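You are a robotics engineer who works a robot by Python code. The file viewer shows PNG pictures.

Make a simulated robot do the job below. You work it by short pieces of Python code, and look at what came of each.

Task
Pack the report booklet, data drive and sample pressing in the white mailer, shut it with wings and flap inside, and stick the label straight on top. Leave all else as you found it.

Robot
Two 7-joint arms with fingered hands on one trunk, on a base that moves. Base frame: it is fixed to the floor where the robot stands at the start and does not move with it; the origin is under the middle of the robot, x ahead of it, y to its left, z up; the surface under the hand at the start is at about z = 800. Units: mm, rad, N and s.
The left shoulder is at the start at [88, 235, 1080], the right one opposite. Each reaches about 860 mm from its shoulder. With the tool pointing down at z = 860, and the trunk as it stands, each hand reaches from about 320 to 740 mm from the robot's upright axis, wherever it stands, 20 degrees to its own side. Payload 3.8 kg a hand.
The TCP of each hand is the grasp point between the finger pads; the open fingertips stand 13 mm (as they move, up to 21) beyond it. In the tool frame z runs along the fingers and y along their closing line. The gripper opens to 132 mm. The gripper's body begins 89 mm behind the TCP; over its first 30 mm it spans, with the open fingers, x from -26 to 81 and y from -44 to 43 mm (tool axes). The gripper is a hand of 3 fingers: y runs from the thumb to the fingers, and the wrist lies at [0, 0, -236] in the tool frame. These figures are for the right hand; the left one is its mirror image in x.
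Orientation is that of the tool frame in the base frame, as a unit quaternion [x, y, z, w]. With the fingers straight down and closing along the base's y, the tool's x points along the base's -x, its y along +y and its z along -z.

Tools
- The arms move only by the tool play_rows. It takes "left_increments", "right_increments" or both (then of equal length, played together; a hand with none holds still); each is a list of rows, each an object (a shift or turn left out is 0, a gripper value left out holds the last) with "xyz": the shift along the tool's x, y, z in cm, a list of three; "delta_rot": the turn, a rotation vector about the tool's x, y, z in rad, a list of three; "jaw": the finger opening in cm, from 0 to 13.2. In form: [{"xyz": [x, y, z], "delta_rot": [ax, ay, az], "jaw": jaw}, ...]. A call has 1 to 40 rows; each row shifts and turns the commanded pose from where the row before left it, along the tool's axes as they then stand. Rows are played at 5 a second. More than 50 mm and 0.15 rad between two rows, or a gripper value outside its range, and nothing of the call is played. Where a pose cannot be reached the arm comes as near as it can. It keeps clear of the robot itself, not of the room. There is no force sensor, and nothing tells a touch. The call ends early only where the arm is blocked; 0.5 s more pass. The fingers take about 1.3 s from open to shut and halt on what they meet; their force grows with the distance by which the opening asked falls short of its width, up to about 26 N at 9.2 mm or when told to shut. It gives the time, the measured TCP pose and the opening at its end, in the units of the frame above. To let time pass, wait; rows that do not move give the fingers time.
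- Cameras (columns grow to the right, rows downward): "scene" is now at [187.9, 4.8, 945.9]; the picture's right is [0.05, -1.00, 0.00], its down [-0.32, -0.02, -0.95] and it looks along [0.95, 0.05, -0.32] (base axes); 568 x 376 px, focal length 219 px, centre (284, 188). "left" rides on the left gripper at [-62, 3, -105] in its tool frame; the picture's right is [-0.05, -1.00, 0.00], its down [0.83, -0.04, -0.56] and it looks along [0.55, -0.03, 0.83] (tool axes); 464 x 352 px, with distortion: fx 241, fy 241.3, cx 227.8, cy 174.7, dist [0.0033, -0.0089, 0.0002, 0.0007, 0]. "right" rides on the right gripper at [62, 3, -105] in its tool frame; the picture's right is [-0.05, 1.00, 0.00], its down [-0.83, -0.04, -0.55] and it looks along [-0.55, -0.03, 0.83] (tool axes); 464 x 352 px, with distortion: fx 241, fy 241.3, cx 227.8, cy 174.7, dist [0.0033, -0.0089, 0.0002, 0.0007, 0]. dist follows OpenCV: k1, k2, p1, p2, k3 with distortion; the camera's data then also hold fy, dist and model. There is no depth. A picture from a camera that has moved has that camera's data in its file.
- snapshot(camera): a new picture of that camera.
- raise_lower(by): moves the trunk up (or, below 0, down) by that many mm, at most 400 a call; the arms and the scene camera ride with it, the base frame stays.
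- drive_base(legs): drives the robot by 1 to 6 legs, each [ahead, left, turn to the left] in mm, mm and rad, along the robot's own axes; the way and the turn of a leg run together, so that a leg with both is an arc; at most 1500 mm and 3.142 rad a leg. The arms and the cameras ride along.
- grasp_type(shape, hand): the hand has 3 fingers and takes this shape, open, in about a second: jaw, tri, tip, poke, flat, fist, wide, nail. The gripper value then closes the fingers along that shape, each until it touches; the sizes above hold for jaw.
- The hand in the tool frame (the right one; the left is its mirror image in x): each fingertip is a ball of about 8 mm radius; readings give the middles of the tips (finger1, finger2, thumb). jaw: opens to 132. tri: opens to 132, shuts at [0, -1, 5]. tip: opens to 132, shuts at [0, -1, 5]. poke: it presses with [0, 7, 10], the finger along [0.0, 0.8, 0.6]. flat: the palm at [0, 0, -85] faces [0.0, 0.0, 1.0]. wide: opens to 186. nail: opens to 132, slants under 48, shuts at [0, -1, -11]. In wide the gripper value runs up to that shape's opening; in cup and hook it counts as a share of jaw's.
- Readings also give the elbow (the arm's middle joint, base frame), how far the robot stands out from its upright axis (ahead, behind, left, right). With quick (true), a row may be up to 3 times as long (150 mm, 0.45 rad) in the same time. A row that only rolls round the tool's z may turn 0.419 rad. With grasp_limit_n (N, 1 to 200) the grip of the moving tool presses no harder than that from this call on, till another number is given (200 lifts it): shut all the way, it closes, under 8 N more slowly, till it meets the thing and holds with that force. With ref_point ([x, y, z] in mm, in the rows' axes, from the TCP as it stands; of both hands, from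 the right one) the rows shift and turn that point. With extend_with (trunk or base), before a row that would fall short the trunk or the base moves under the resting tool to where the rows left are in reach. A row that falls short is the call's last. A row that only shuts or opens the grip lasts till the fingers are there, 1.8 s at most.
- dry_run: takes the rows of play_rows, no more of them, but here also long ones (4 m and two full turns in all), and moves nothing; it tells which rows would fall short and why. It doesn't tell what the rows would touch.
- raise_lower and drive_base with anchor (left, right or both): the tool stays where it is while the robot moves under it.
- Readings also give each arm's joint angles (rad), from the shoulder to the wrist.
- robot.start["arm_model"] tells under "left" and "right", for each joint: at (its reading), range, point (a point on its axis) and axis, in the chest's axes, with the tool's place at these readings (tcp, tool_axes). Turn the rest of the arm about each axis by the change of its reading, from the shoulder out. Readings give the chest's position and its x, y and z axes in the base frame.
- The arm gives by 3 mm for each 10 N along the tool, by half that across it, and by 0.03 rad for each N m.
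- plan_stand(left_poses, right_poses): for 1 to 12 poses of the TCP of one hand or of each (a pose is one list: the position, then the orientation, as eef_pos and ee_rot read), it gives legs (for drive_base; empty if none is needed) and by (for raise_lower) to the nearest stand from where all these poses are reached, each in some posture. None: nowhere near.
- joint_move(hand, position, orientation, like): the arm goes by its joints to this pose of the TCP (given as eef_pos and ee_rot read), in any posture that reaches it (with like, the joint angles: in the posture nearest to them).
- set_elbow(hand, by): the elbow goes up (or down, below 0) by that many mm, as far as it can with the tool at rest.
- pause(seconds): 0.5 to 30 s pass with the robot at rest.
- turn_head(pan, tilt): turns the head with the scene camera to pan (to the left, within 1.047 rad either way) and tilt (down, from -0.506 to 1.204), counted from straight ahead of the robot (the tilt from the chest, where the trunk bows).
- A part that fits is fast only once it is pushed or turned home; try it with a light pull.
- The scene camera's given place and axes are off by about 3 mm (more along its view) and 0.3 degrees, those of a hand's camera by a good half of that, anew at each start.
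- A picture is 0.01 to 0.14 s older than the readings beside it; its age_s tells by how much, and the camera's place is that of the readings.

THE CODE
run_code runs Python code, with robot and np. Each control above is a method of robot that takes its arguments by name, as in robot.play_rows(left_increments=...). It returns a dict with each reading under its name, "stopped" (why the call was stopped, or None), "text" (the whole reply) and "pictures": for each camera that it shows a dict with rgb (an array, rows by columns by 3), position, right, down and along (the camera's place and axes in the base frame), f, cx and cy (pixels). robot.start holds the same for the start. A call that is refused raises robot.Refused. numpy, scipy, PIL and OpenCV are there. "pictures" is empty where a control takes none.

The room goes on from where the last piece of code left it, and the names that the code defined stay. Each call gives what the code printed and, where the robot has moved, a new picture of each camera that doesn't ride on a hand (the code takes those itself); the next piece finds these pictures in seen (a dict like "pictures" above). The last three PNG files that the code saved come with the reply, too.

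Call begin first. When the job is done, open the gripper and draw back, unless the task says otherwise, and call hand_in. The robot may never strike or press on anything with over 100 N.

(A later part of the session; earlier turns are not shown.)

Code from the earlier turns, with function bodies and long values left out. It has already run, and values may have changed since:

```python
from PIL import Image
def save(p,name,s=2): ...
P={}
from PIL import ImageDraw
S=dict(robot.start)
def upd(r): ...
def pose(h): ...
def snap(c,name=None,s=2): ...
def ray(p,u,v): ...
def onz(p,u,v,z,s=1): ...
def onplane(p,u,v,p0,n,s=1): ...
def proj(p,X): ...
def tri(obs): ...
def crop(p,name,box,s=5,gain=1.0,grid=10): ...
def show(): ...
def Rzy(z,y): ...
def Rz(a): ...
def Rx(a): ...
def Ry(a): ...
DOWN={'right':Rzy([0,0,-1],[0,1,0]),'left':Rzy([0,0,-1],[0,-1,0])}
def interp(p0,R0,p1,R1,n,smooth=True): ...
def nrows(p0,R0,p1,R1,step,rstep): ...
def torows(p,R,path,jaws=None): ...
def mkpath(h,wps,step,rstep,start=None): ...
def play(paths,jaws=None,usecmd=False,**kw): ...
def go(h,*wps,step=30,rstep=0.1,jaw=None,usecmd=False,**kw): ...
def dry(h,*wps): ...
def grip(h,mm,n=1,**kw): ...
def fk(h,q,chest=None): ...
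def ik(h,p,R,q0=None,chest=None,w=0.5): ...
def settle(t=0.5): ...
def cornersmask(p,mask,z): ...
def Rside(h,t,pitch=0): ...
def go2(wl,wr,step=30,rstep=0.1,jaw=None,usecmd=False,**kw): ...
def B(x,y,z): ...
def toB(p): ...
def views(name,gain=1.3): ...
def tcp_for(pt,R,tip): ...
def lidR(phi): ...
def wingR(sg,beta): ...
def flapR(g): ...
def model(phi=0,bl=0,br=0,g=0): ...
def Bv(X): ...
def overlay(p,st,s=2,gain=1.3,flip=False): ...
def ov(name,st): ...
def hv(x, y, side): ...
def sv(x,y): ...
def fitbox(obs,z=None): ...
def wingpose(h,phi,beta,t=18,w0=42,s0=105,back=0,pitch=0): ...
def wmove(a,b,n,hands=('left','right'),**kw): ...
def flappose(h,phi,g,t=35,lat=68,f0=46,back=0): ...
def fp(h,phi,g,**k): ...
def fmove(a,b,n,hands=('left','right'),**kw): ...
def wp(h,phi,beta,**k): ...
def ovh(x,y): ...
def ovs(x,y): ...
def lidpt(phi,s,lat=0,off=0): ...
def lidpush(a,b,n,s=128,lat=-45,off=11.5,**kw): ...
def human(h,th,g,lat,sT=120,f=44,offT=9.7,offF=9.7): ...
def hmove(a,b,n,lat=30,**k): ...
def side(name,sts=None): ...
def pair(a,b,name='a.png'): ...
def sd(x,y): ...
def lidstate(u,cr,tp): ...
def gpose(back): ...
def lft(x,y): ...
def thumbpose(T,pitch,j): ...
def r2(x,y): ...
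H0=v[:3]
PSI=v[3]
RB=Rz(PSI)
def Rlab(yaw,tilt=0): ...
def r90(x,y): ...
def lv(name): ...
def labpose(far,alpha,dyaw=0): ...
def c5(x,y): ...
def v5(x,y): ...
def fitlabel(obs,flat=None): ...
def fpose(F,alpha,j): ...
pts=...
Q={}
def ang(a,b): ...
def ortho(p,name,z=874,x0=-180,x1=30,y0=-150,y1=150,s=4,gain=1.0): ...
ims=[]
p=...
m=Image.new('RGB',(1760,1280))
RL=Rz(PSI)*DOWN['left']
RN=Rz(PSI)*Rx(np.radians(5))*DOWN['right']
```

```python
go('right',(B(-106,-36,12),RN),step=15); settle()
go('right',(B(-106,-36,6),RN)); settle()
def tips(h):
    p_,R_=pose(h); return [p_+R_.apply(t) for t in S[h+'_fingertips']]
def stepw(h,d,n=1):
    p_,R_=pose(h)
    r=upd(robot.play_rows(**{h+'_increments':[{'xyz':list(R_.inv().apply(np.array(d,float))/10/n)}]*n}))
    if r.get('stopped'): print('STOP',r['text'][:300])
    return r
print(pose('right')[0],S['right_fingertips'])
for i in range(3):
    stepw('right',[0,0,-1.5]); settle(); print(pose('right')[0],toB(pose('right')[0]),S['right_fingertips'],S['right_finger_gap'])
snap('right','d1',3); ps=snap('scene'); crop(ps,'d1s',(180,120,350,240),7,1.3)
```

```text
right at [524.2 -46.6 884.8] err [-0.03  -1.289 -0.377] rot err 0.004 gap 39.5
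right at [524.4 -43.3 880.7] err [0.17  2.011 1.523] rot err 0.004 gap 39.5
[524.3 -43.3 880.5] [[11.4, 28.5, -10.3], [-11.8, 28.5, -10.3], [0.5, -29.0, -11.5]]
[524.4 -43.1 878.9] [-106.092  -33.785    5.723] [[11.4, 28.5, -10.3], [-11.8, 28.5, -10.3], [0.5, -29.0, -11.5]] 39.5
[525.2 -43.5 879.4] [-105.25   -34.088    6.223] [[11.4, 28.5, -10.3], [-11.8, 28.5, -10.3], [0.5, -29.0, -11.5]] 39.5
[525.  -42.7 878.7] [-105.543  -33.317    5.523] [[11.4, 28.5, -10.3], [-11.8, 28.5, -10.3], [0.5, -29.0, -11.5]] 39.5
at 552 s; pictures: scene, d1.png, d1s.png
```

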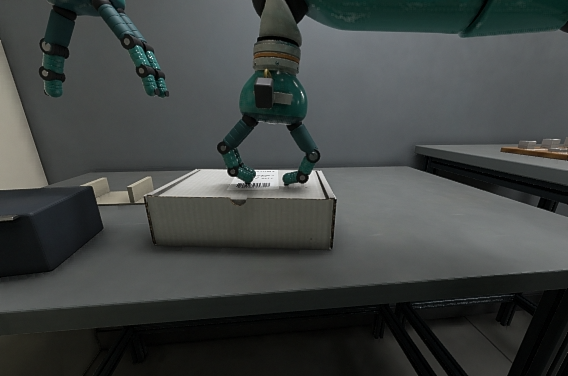

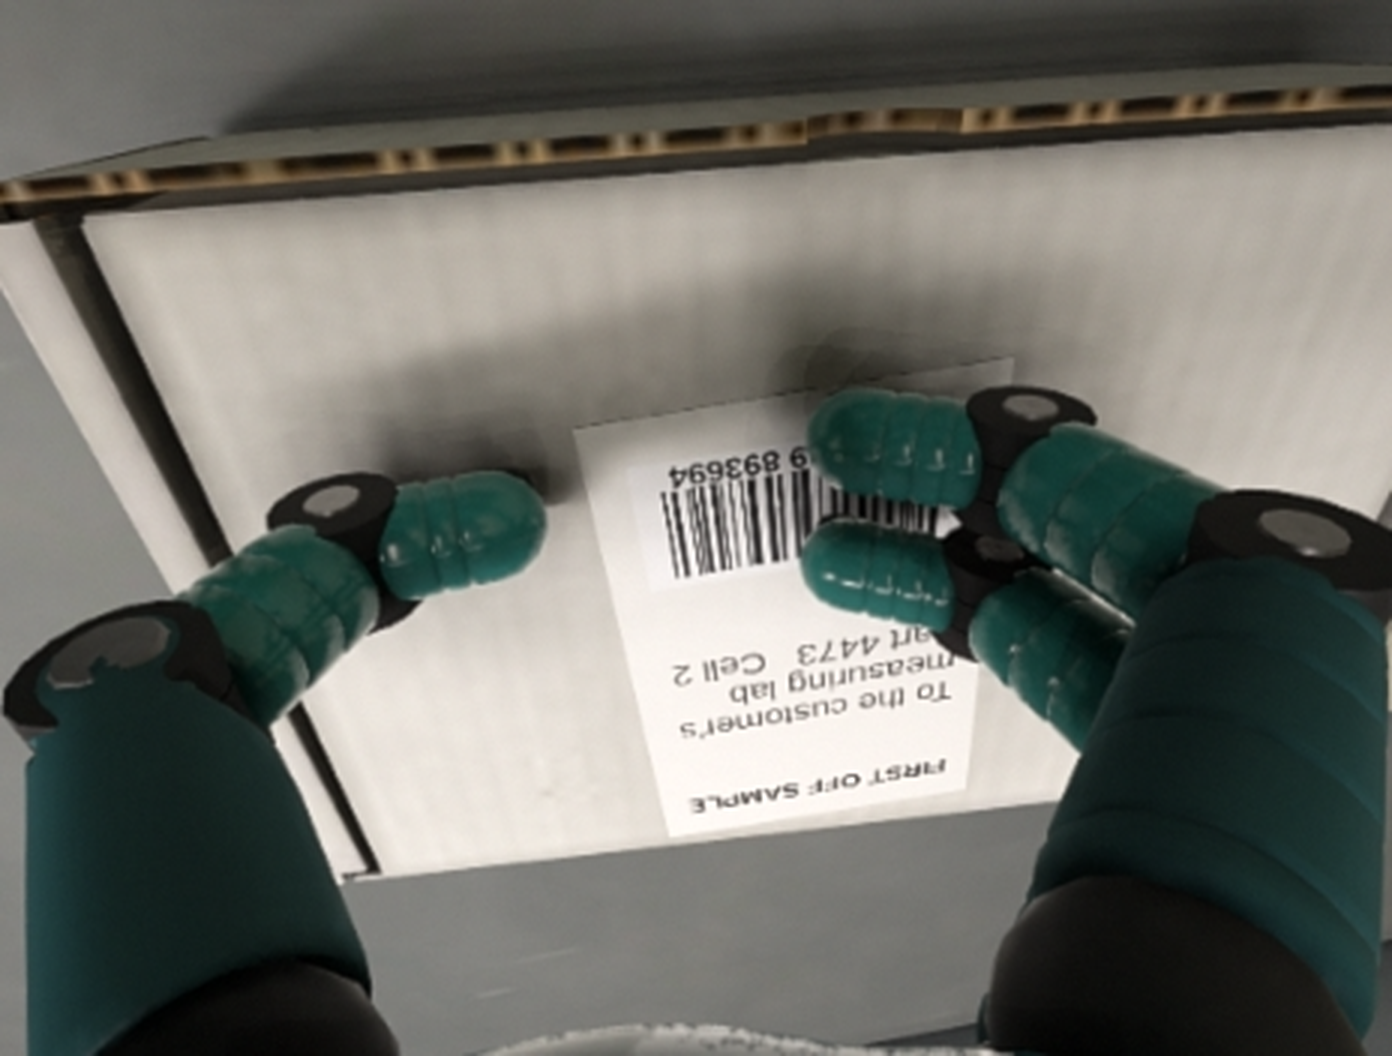

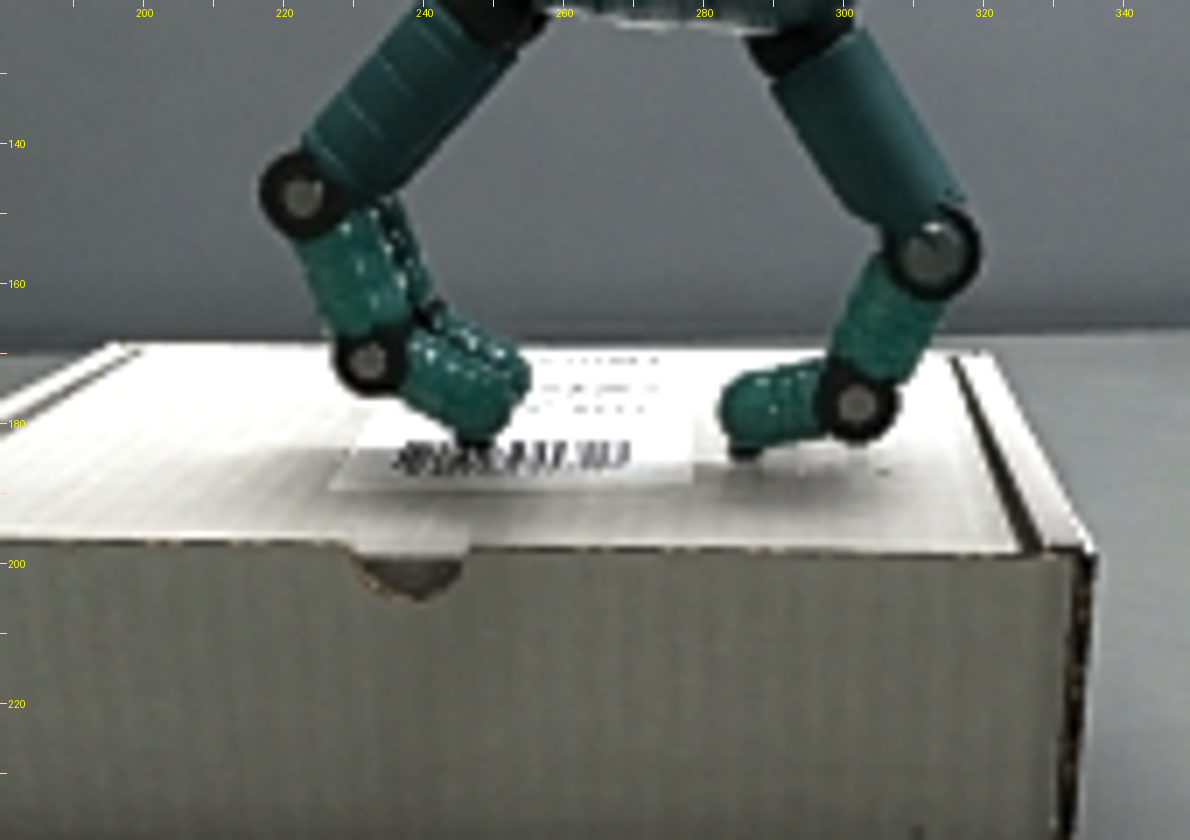

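```python
import cv2
def track(a,b,box,m=8):
    u0,v0,u1,v1=box
    A=cv2.cvtColor(a['rgb'],cv2.COLOR_RGB2GRAY).astype(np.float32); Bq=cv2.cvtColor(b['rgb'],cv2.COLOR_RGB2GRAY).astype(np.float32)
    s=8
    T=cv2.resize(A[v0:v1,u0:u1],None,fx=s,fy=s,interpolation=cv2.INTER_CUBIC)
    I=cv2.resize(Bq[v0-m:v1+m,u0-m:u1+m],None,fx=s,fy=s,interpolation=cv2.INTER_CUBIC)
    r=cv2.matchTemplate(I,T,cv2.TM_CCOEFF_NORMED); _,mx,_,loc=cv2.minMaxLoc(r)
    return np.round([loc[0]/s-m,loc[1]/s-m,mx],2)
s0=snap('scene'); r0=snap('right')
def rep():
    s1=snap('scene'); r1=snap('right')
    print('tcp',np.round(toB(pose('right')[0]),1),'body',track(s0,s1,(238,80,310,128)),'thumb',track(s0,s1,(281,171,297,186)),'fing',track(s0,s1,(226,163,248,180)),'box',track(s0,s1,(222,195,340,210),4),'| own thumb',track(r0,r1,(92,160,180,200)),S['right_fingertips'][2])
    return s1,r1
for i in range(3):
    stepw('right',[0,0,-1]); settle(); s1,r1=rep()
crop(s1,'d2s',(215,140,335,215),10,1.0); crop(r1,'d2',(80,110,300,220),6,1.5)
```

```text
tcp [-106.7  -35.6    3.7] body [0.88 1.   0.99] thumb [0.62 0.75 0.98] fing [0.88 0.75 0.98] box [0. 0. 1.] | own thumb [0. 0. 1.] [0.5, -29.0, -11.5]
tcp [-104.8  -33.4    2.7] body [0.   1.88 0.98] thumb [0.12 1.38 0.96] fing [0.12 1.38 0.96] box [0. 0. 1.] | own thumb [0. 0. 1.] [0.5, -29.0, -11.5]
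tcp [-104.8  -33.4    2.7] body [0.   1.75 0.98] thumb [0.12 1.25 0.96] fing [0.12 1.38 0.96] box [0. 0. 1.] | own thumb [0. 0. 1.] [0.5, -29.0, -11.5]
at 555 s; pictures: scene, d2s.png, d2.png
```

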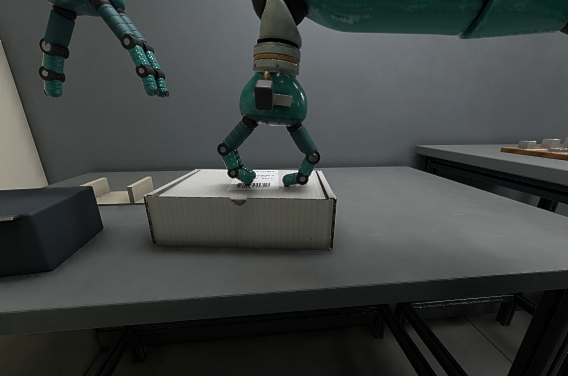

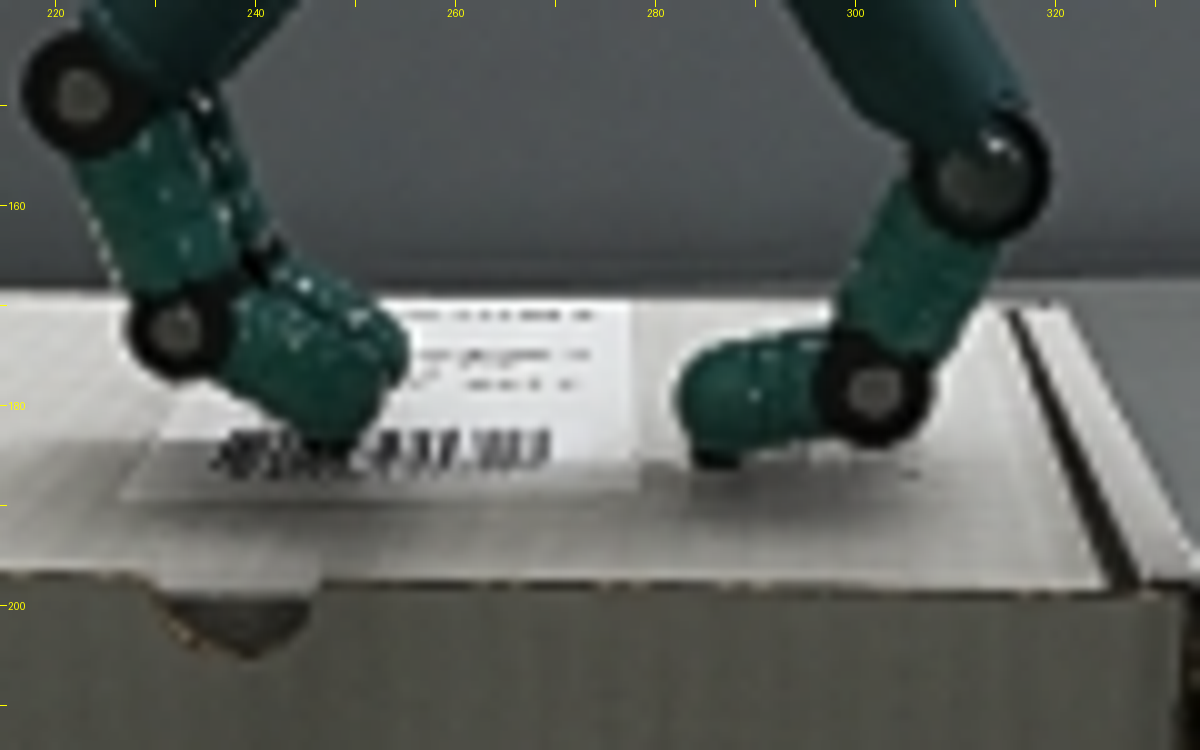

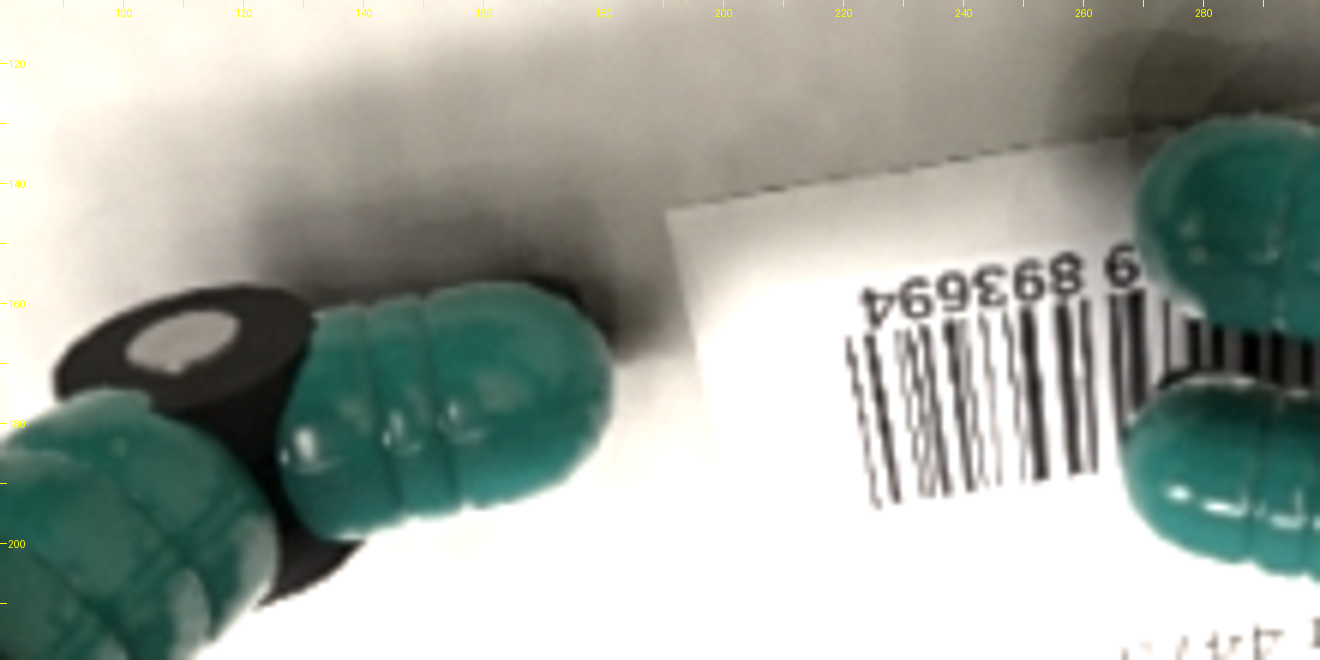

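```python
for i in range(2):
    stepw('right',[0,0,-1]); settle(); s1,r1=rep()
    if abs(track(r0,r1,(92,160,180,200))[:2]).max()>0.2: break
crop(s1,'d2s',(215,140,335,215),10,1.0); crop(r1,'d2',(80,110,300,220),6,1.2)
```

```text
tcp [-105.7  -34.5    0.2] body [0.   3.5  0.96] thumb [0.   2.75 0.92] fing [0.38 2.88 0.95] box [0. 0. 1.] | own thumb [0. 0. 1.] [0.5, -29.0, -11.5]
tcp [-105.3  -34.5   -0.5] body [0.38 4.62 0.94] thumb [0.25 3.62 0.9 ] fing [0.75 3.75 0.91] box [0. 0. 1.] | own thumb [-0.12  0.    0.99] [0.5, -29.0, -11.5]
at 557 s; pictures: scene, d2s.png, d2.png
```

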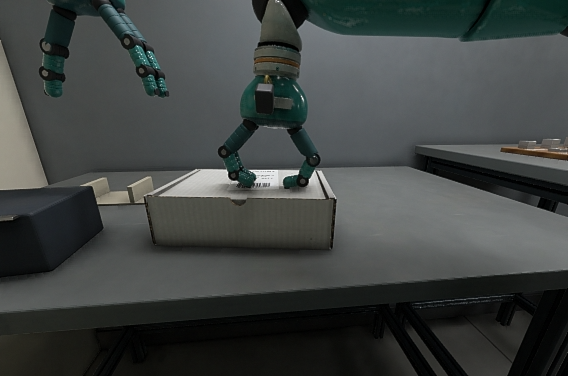

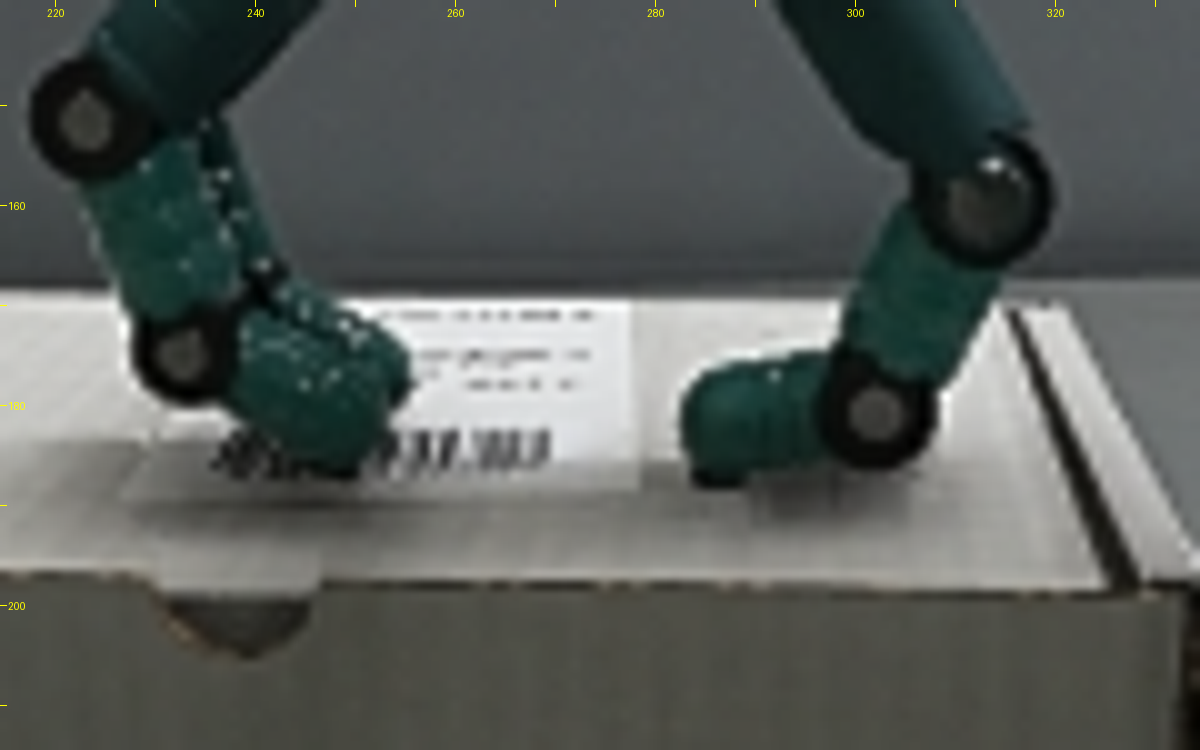

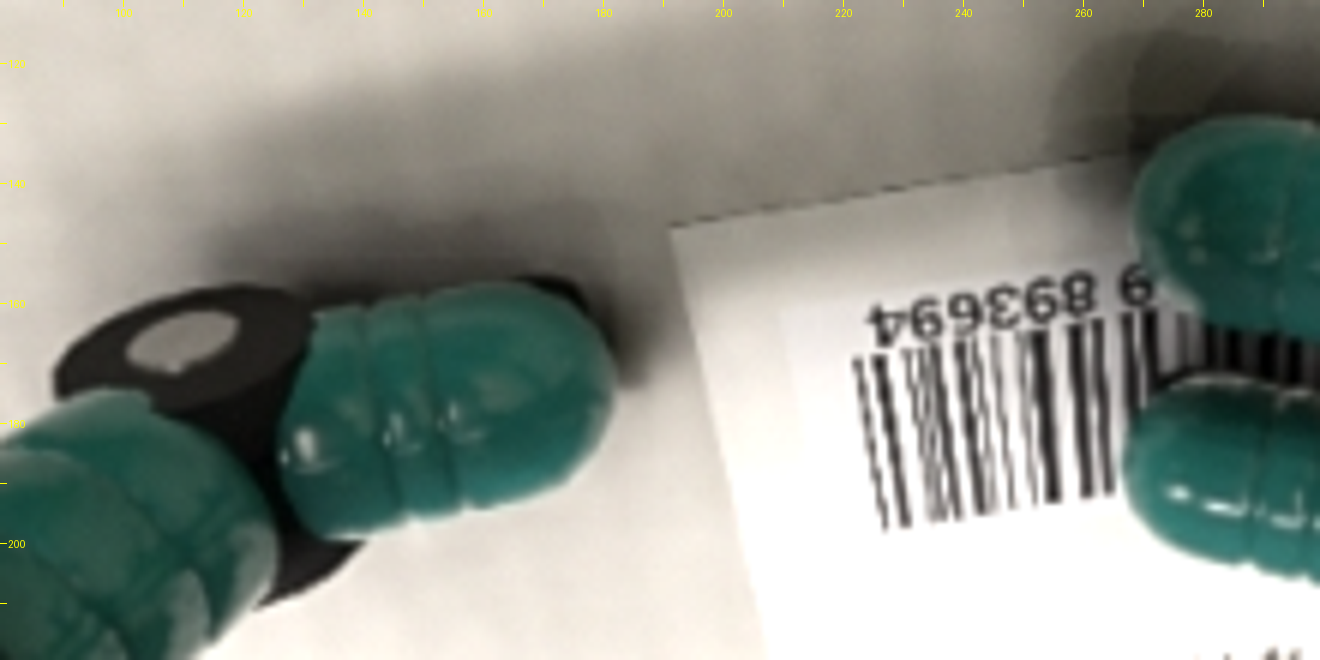

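```python
s0=snap('scene'); r0=snap('right')
def rep():
    s1=snap('scene'); r1=snap('right')
    print('tcp',np.round(toB(pose('right')[0]),1),'body',track(s0,s1,(238,84,310,130)),'thumb',track(s0,s1,(281,175,297,190)),'knuck',track(s0,s1,(296,174,310,188)),'fing',track(s0,s1,(226,166,240,181)),'lab',track(s0,s1,(257,172,280,191),3),'box',track(s0,s1,(222,195,340,210),4),'| own thumb',track(r0,r1,(95,165,178,195)),S['right_fingertips'][2])
    return s1,r1
stepw('right',[0,0,-1]); settle(); s1,r1=rep()
crop(s1,'d2s',(215,140,335,215),10,1.0); crop(r1,'d2',(80,110,300,220),6,1.2)
```

```text
tcp [-105.3  -34.6   -1. ] body [0.   0.38 0.98] thumb [0.   0.12 0.99] knuck [0.   0.12 0.99] fing [0.   0.25 0.99] lab [0. 0. 1.] box [0. 0. 1.] | own thumb [0.12 0.12 1.  ] [0.5, -29.0, -11.5]
at 557 s; pictures: scene, d2s.png, d2.png
```

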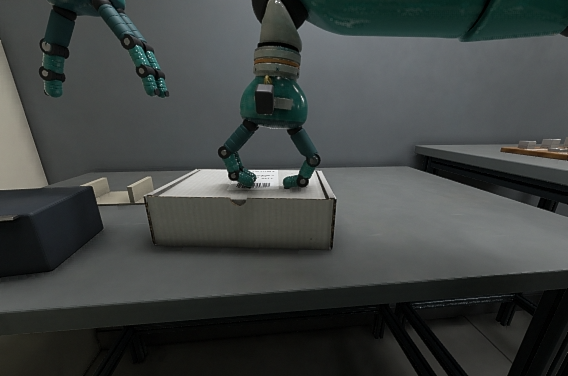

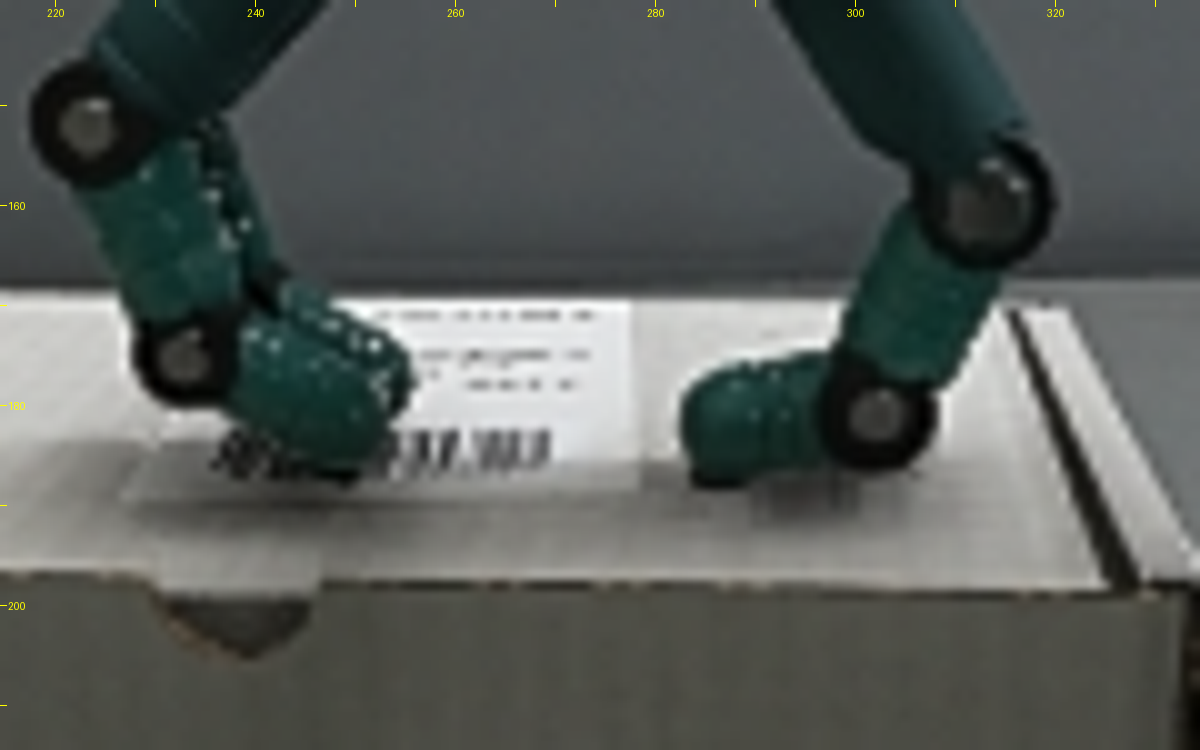

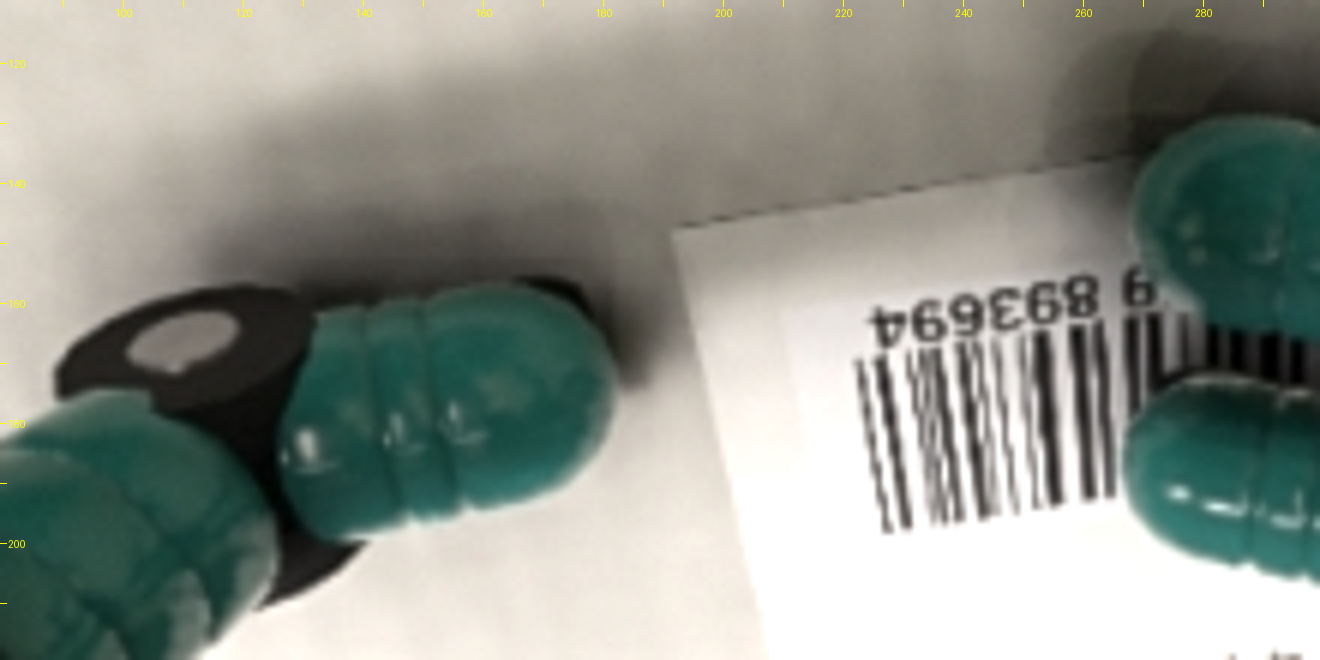

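```python
stepw('right',RB.apply([0,13,-0.2]),6); settle(); s1,r1=rep()
P['d3']=r1
crop(s1,'d2s',(205,140,335,215),9,1.0); save(r1,'d3.png',3); ortho(r1,'od3',z=872.5)
```

```text
tcp [-106.4  -19.3   -1. ] body [-8.    0.25  0.68] thumb [-8.   -0.25  0.87] knuck [-6.38 -7.12  0.75] fing [-8.    1.38  0.52] lab [-3.    0.12  0.64] box [-0.12  0.    0.98] | own thumb [ 0.12 -0.38  0.99] [0.5, -29.0, -11.5]
at 560 s; pictures: scene, d2s.png, d3.png, od3.png
```

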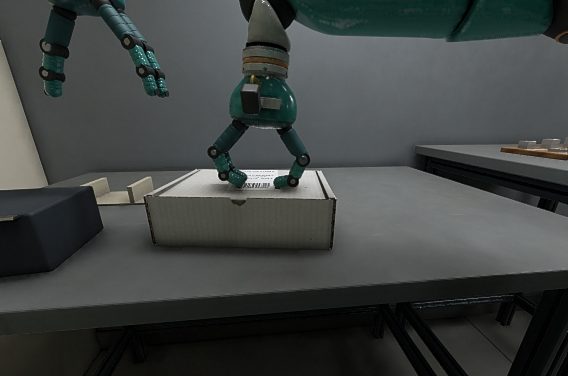

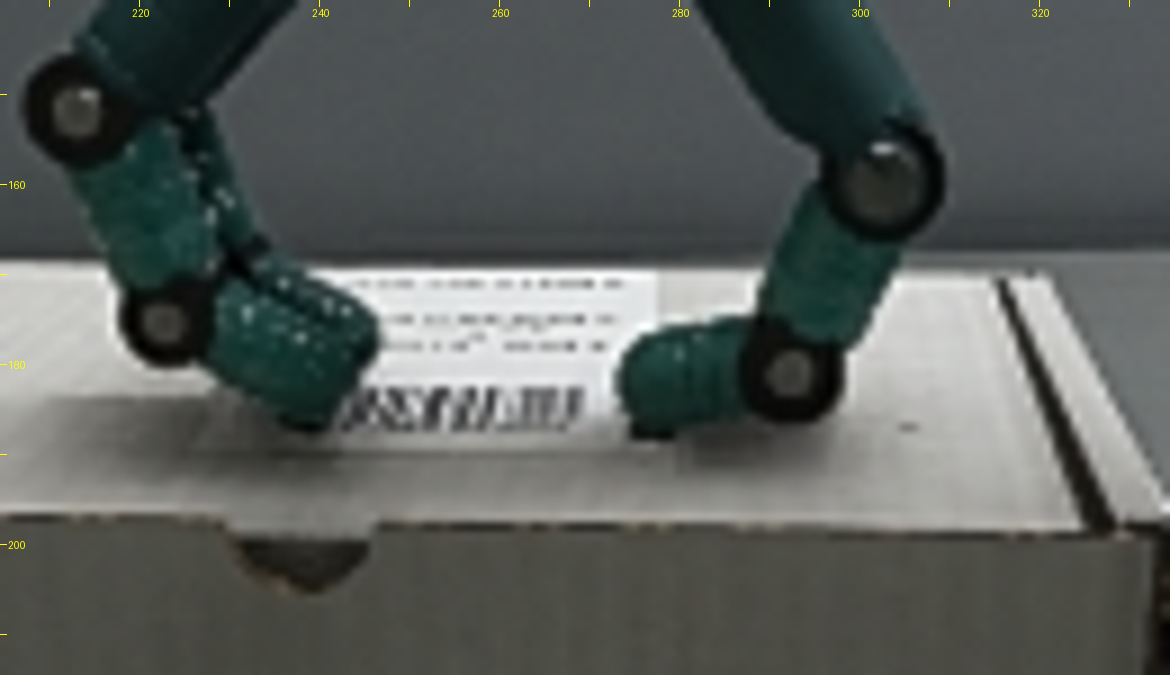

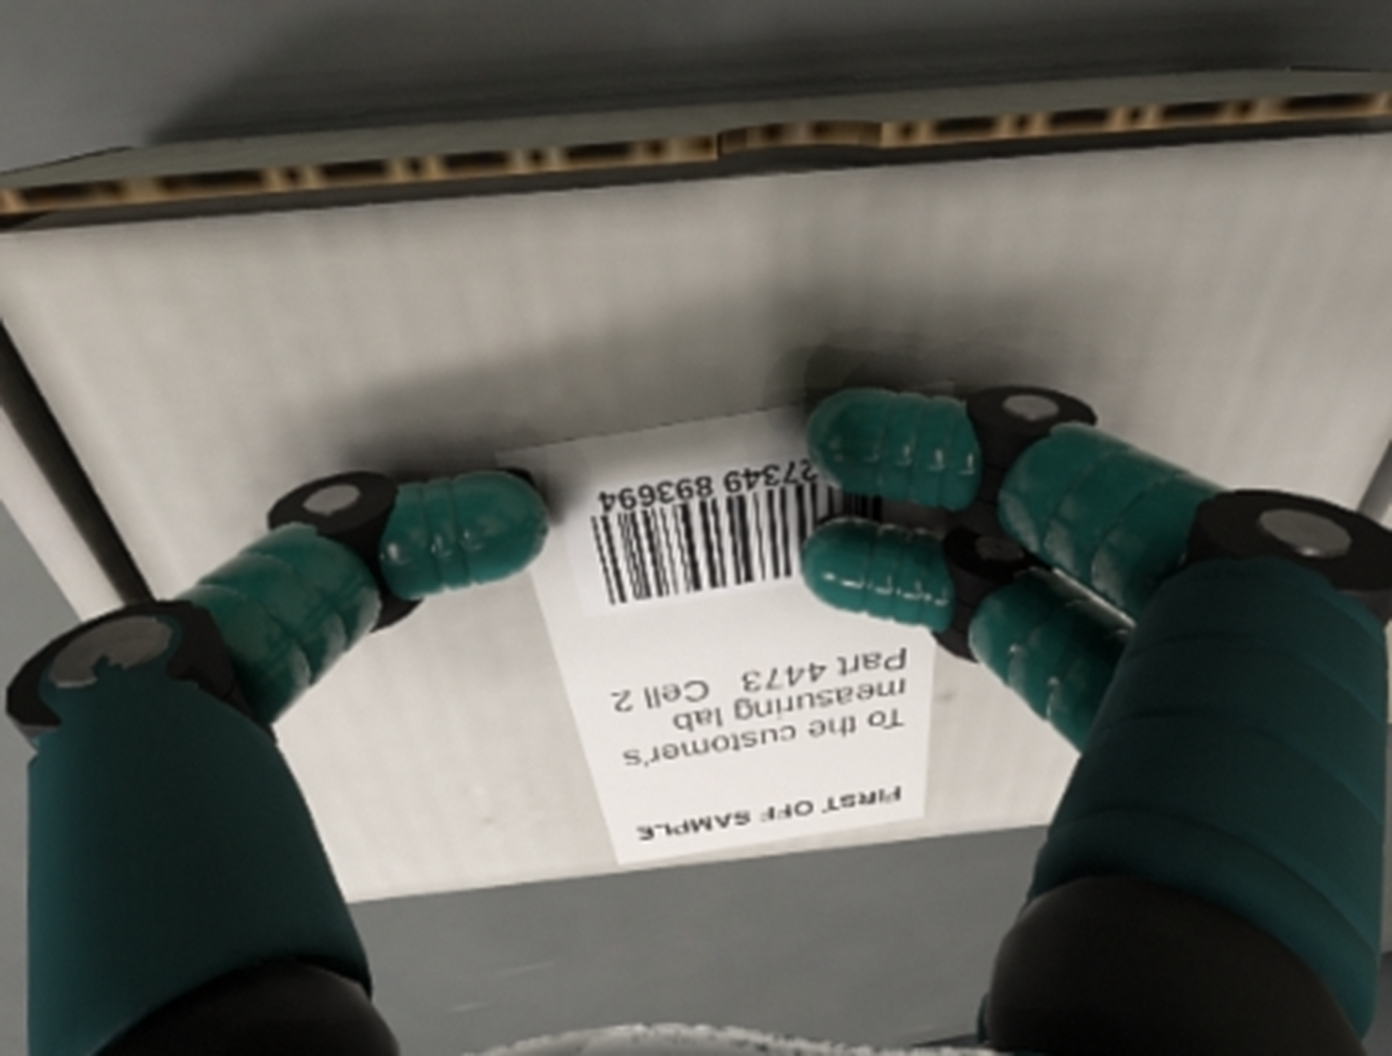

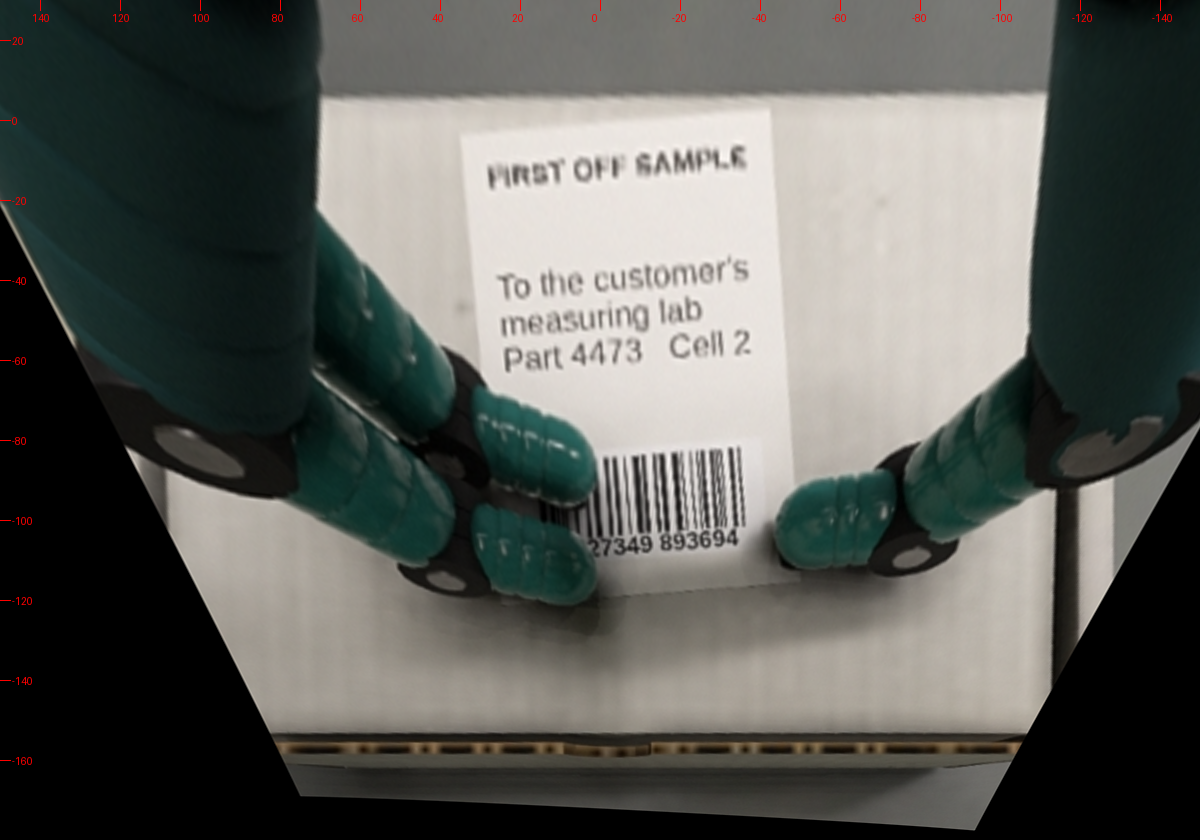

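```python
stepw('right',[0,0,4]); stepw('right',RB.apply([0,-14,0]),2); settle()
s1,r1=rep()
print('barcode',track(s0,s1,(255,181,272,190),3),'text',track(s0,s1,(258,169,279,180),3))
rfree=r1; sfree=s1
print('r0 vs free',track(rfree,r0,(95,165,178,195)),'d3 vs free',track(rfree,P['d3'],(95,165,178,195)), 'fingers', track(rfree,r0,(272,135,360,160)),track(rfree,P['d3'],(272,135,360,160)))
def edge(a,b,box):
    # ECC euclidean
    u0,v0,u1,v1=box
    A=cv2.cvtColor(a['rgb'],cv2.COLOR_RGB2GRAY).astype(np.float32)[v0:v1,u0:u1]; Bq=cv2.cvtColor(b['rgb'],cv2.COLOR_RGB2GRAY).astype(np.float32)
    w=np.array([[1,0,u0],[0,1,v0]],np.float32)
    cc,w=cv2.findTransformECC(A,Bq,w,cv2.MOTION_TRANSLATION,(3,100,1e-5),None,1)
    return np.round([w[0,2]-u0,w[1,2]-v0,cc],2)
for nm,im in (('r0',r0),('d3',P['d3']),('d0',P['d0']),('d1',P['d1'])):
    print(nm,'knuckle',edge(rfree,im,(98,160,125,174)),'tip',edge(rfree,im,(132,166,176,192)))
ortho(r1,'od4',z=872.5)
```

```text
tcp [-106.5  -34.3    2.4] body [-0.12 -2.88  0.97] thumb [-0.12 -2.    0.98] knuck [ 0.   -2.12  0.98] fing [-0.25 -2.38  0.96] lab [-0.25 -0.12  0.92] box [ 0.   -0.25  0.98] | own thumb [ 0.   -0.25  1.  ] [-0.2, -29.0, -12.3]
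barcode [-0.12 -0.5   0.92] text [ 0.   -0.12  0.9 ]
r0 vs free [0.   0.25 1.  ] d3 vs free [ 0.12 -0.12  0.99] fingers [0.12 0.   0.99] [0.   0.   0.99]
r0 knuckle [-0.11  0.24  0.99] tip [0.05 0.15 0.99]
d3 knuckle [ 0.22 -0.13  1.  ] tip [ 0.09 -0.11  0.99]
d0 knuckle [0.21 0.52 0.96] tip [0.31 0.43 0.96]
d1 knuckle [0.06 0.17 1.  ] tip [0.04 0.11 0.99]
at 561 s; pictures: scene, od4.png
```

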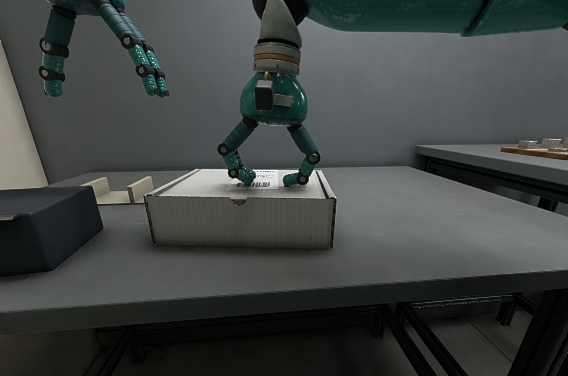

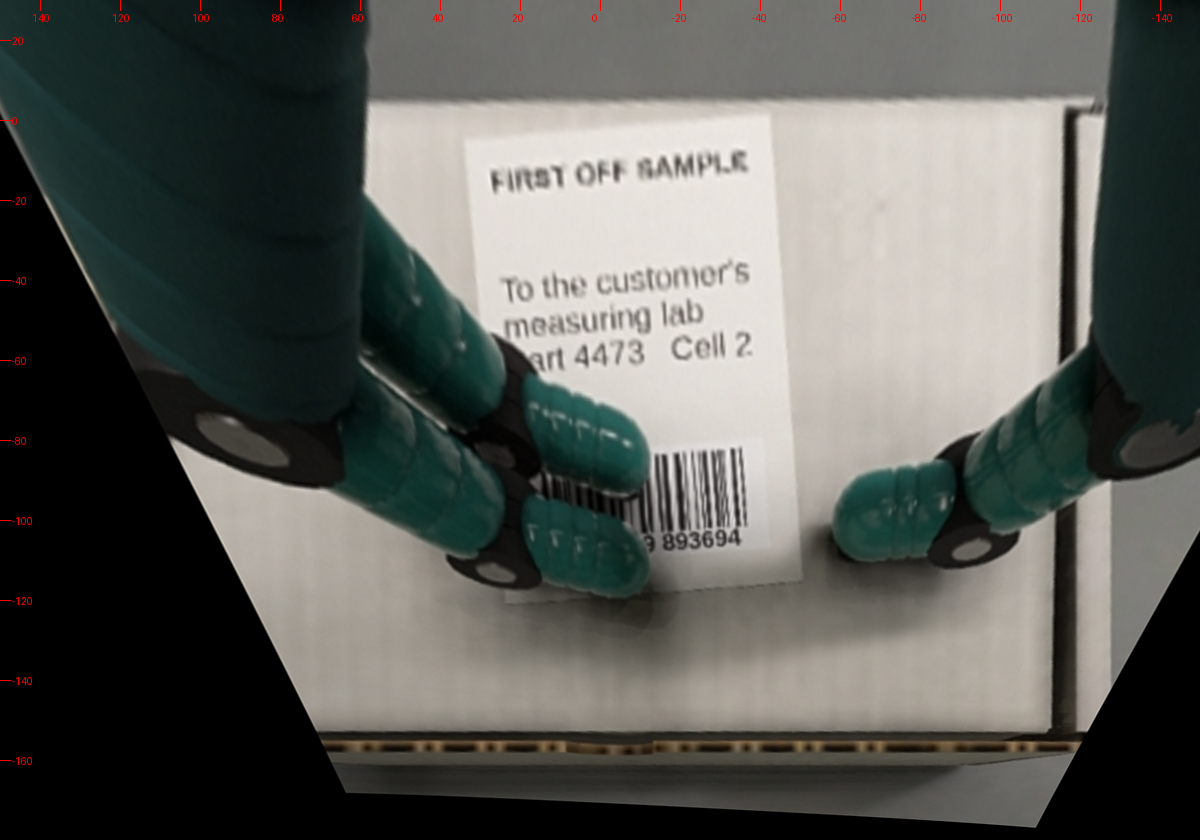

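```python
def rep2():
    s1=snap('scene'); r1=snap('right')
    print('tcp',np.round(toB(pose('right')[0]),1),'body',track(sfree,s1,(238,80,310,126),10),'thumb',track(sfree,s1,(282,173,296,187)),'fing',track(sfree,s1,(226,163,240,178)),'notch',edge(sfree,s1,(228,194,250,207)),'lidR',edge(sfree,s1,(312,183,332,202)),'| own',edge(rfree,r1,(98,160,125,174)),edge(rfree,r1,(132,166,176,192)))
    return s1,r1
for d in (-2,-1,-1,-1,-1):
    stepw('right',[0,0,d]); settle(); s1,r1=rep2()
    if abs(edge(rfree,r1,(132,166,176,192))[:2]).max()>0.8 or toB(pose('right')[0])[2]<-3: break
crop(s1,'d2s',(205,140,335,215),9,1.0); crop(r1,'d2',(80,110,380,220),5,1.2)
```

```text
tcp [-105.7  -34.2    0.6] body [0.   1.25 0.98] thumb [-0.12  0.88  0.98] fing [0.   0.88 0.98] notch [0.04 0.01 1.  ] lidR [-0.02 -0.01  1.  ] | own [-0.05  0.04  1.  ] [0.03 0.04 1.  ]
tcp [-106.5  -34.5   -0.5] body [0.   2.25 0.98] thumb [-0.12  1.62  0.96] fing [0.   1.62 0.97] notch [0.11 0.01 1.  ] lidR [-0.02 -0.01  1.  ] | own [-0.08  0.07  1.  ] [0.01 0.05 1.  ]
tcp [-106.9  -34.3   -0.9] body [0.   3.25 0.96] thumb [-0.12  2.12  0.97] fing [0.25 2.5  0.97] notch [0.01 0.05 0.99] lidR [-0.06  0.03  1.  ] | own [0.08 0.26 0.99] [0.2  0.51 0.98]
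tcp [-105.6  -35.5   -1.2] body [0.12 3.62 0.96] thumb [-0.12  2.12  0.97] fing [0.38 2.75 0.96] notch [-0.01  0.04  0.99] lidR [-0.13  0.01  0.99] | own [0.62 0.3  0.99] [0.83 0.93 0.97]
at 565 s; pictures: scene, d2s.png, d2.png
```

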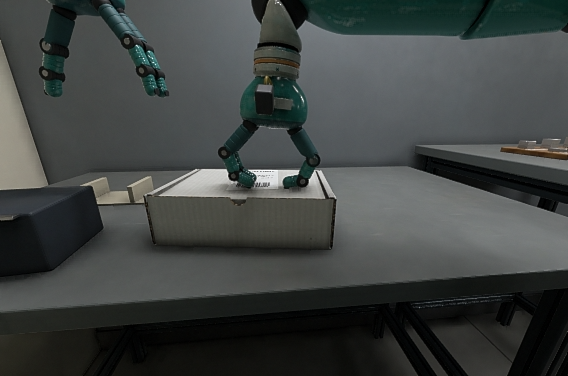

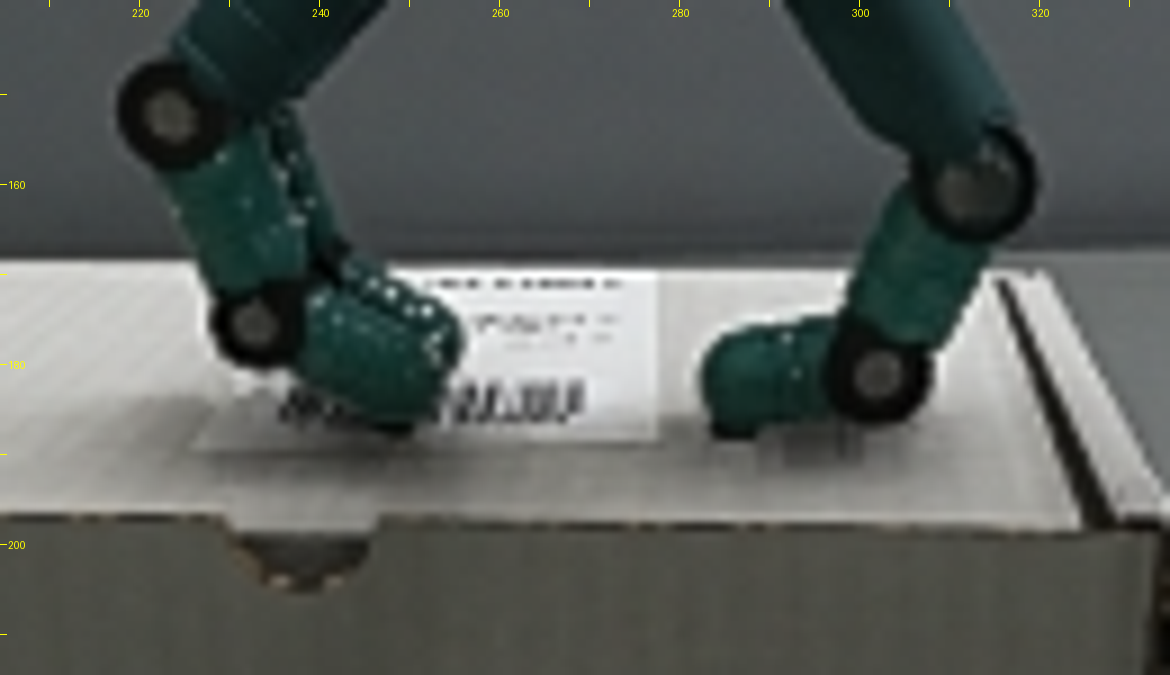

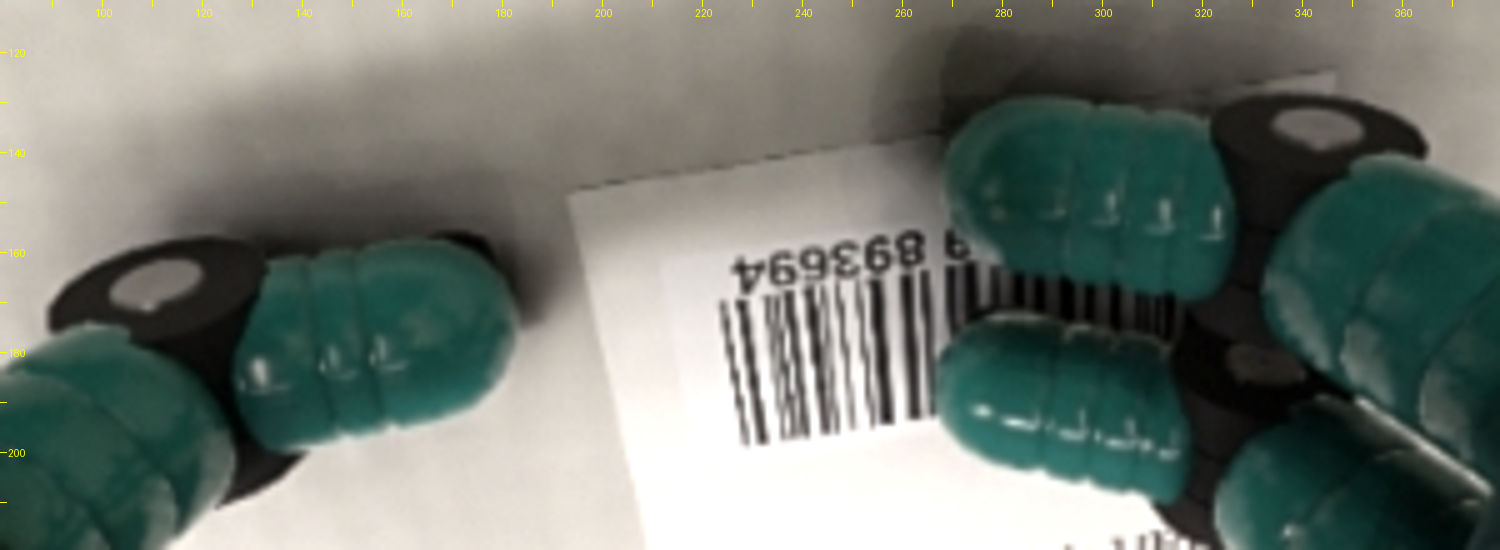

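```python
stepw('right',RB.apply([0,13,0]),6); settle(); s1=snap('scene'); r1=snap('right')
print(toB(pose('right')[0]),'own',edge(rfree,r1,(98,160,125,174)),edge(rfree,r1,(132,166,176,192)),'box',edge(sfree,s1,(312,183,340,210)))
P['d5']=r1
crop(s1,'d2s',(205,140,335,215),9,1.0); crop(r1,'d2',(80,110,380,220),5,1.2); ortho(r1,'od5',z=872.5)
```

```text
[-105.355  -21.311   -1.777] own [ 0.99 -0.1   1.  ] [0.92 0.29 0.98] box [-0.3   0.11  0.99]
at 567 s; pictures: scene, d2s.png, d2.png, od5.png
```

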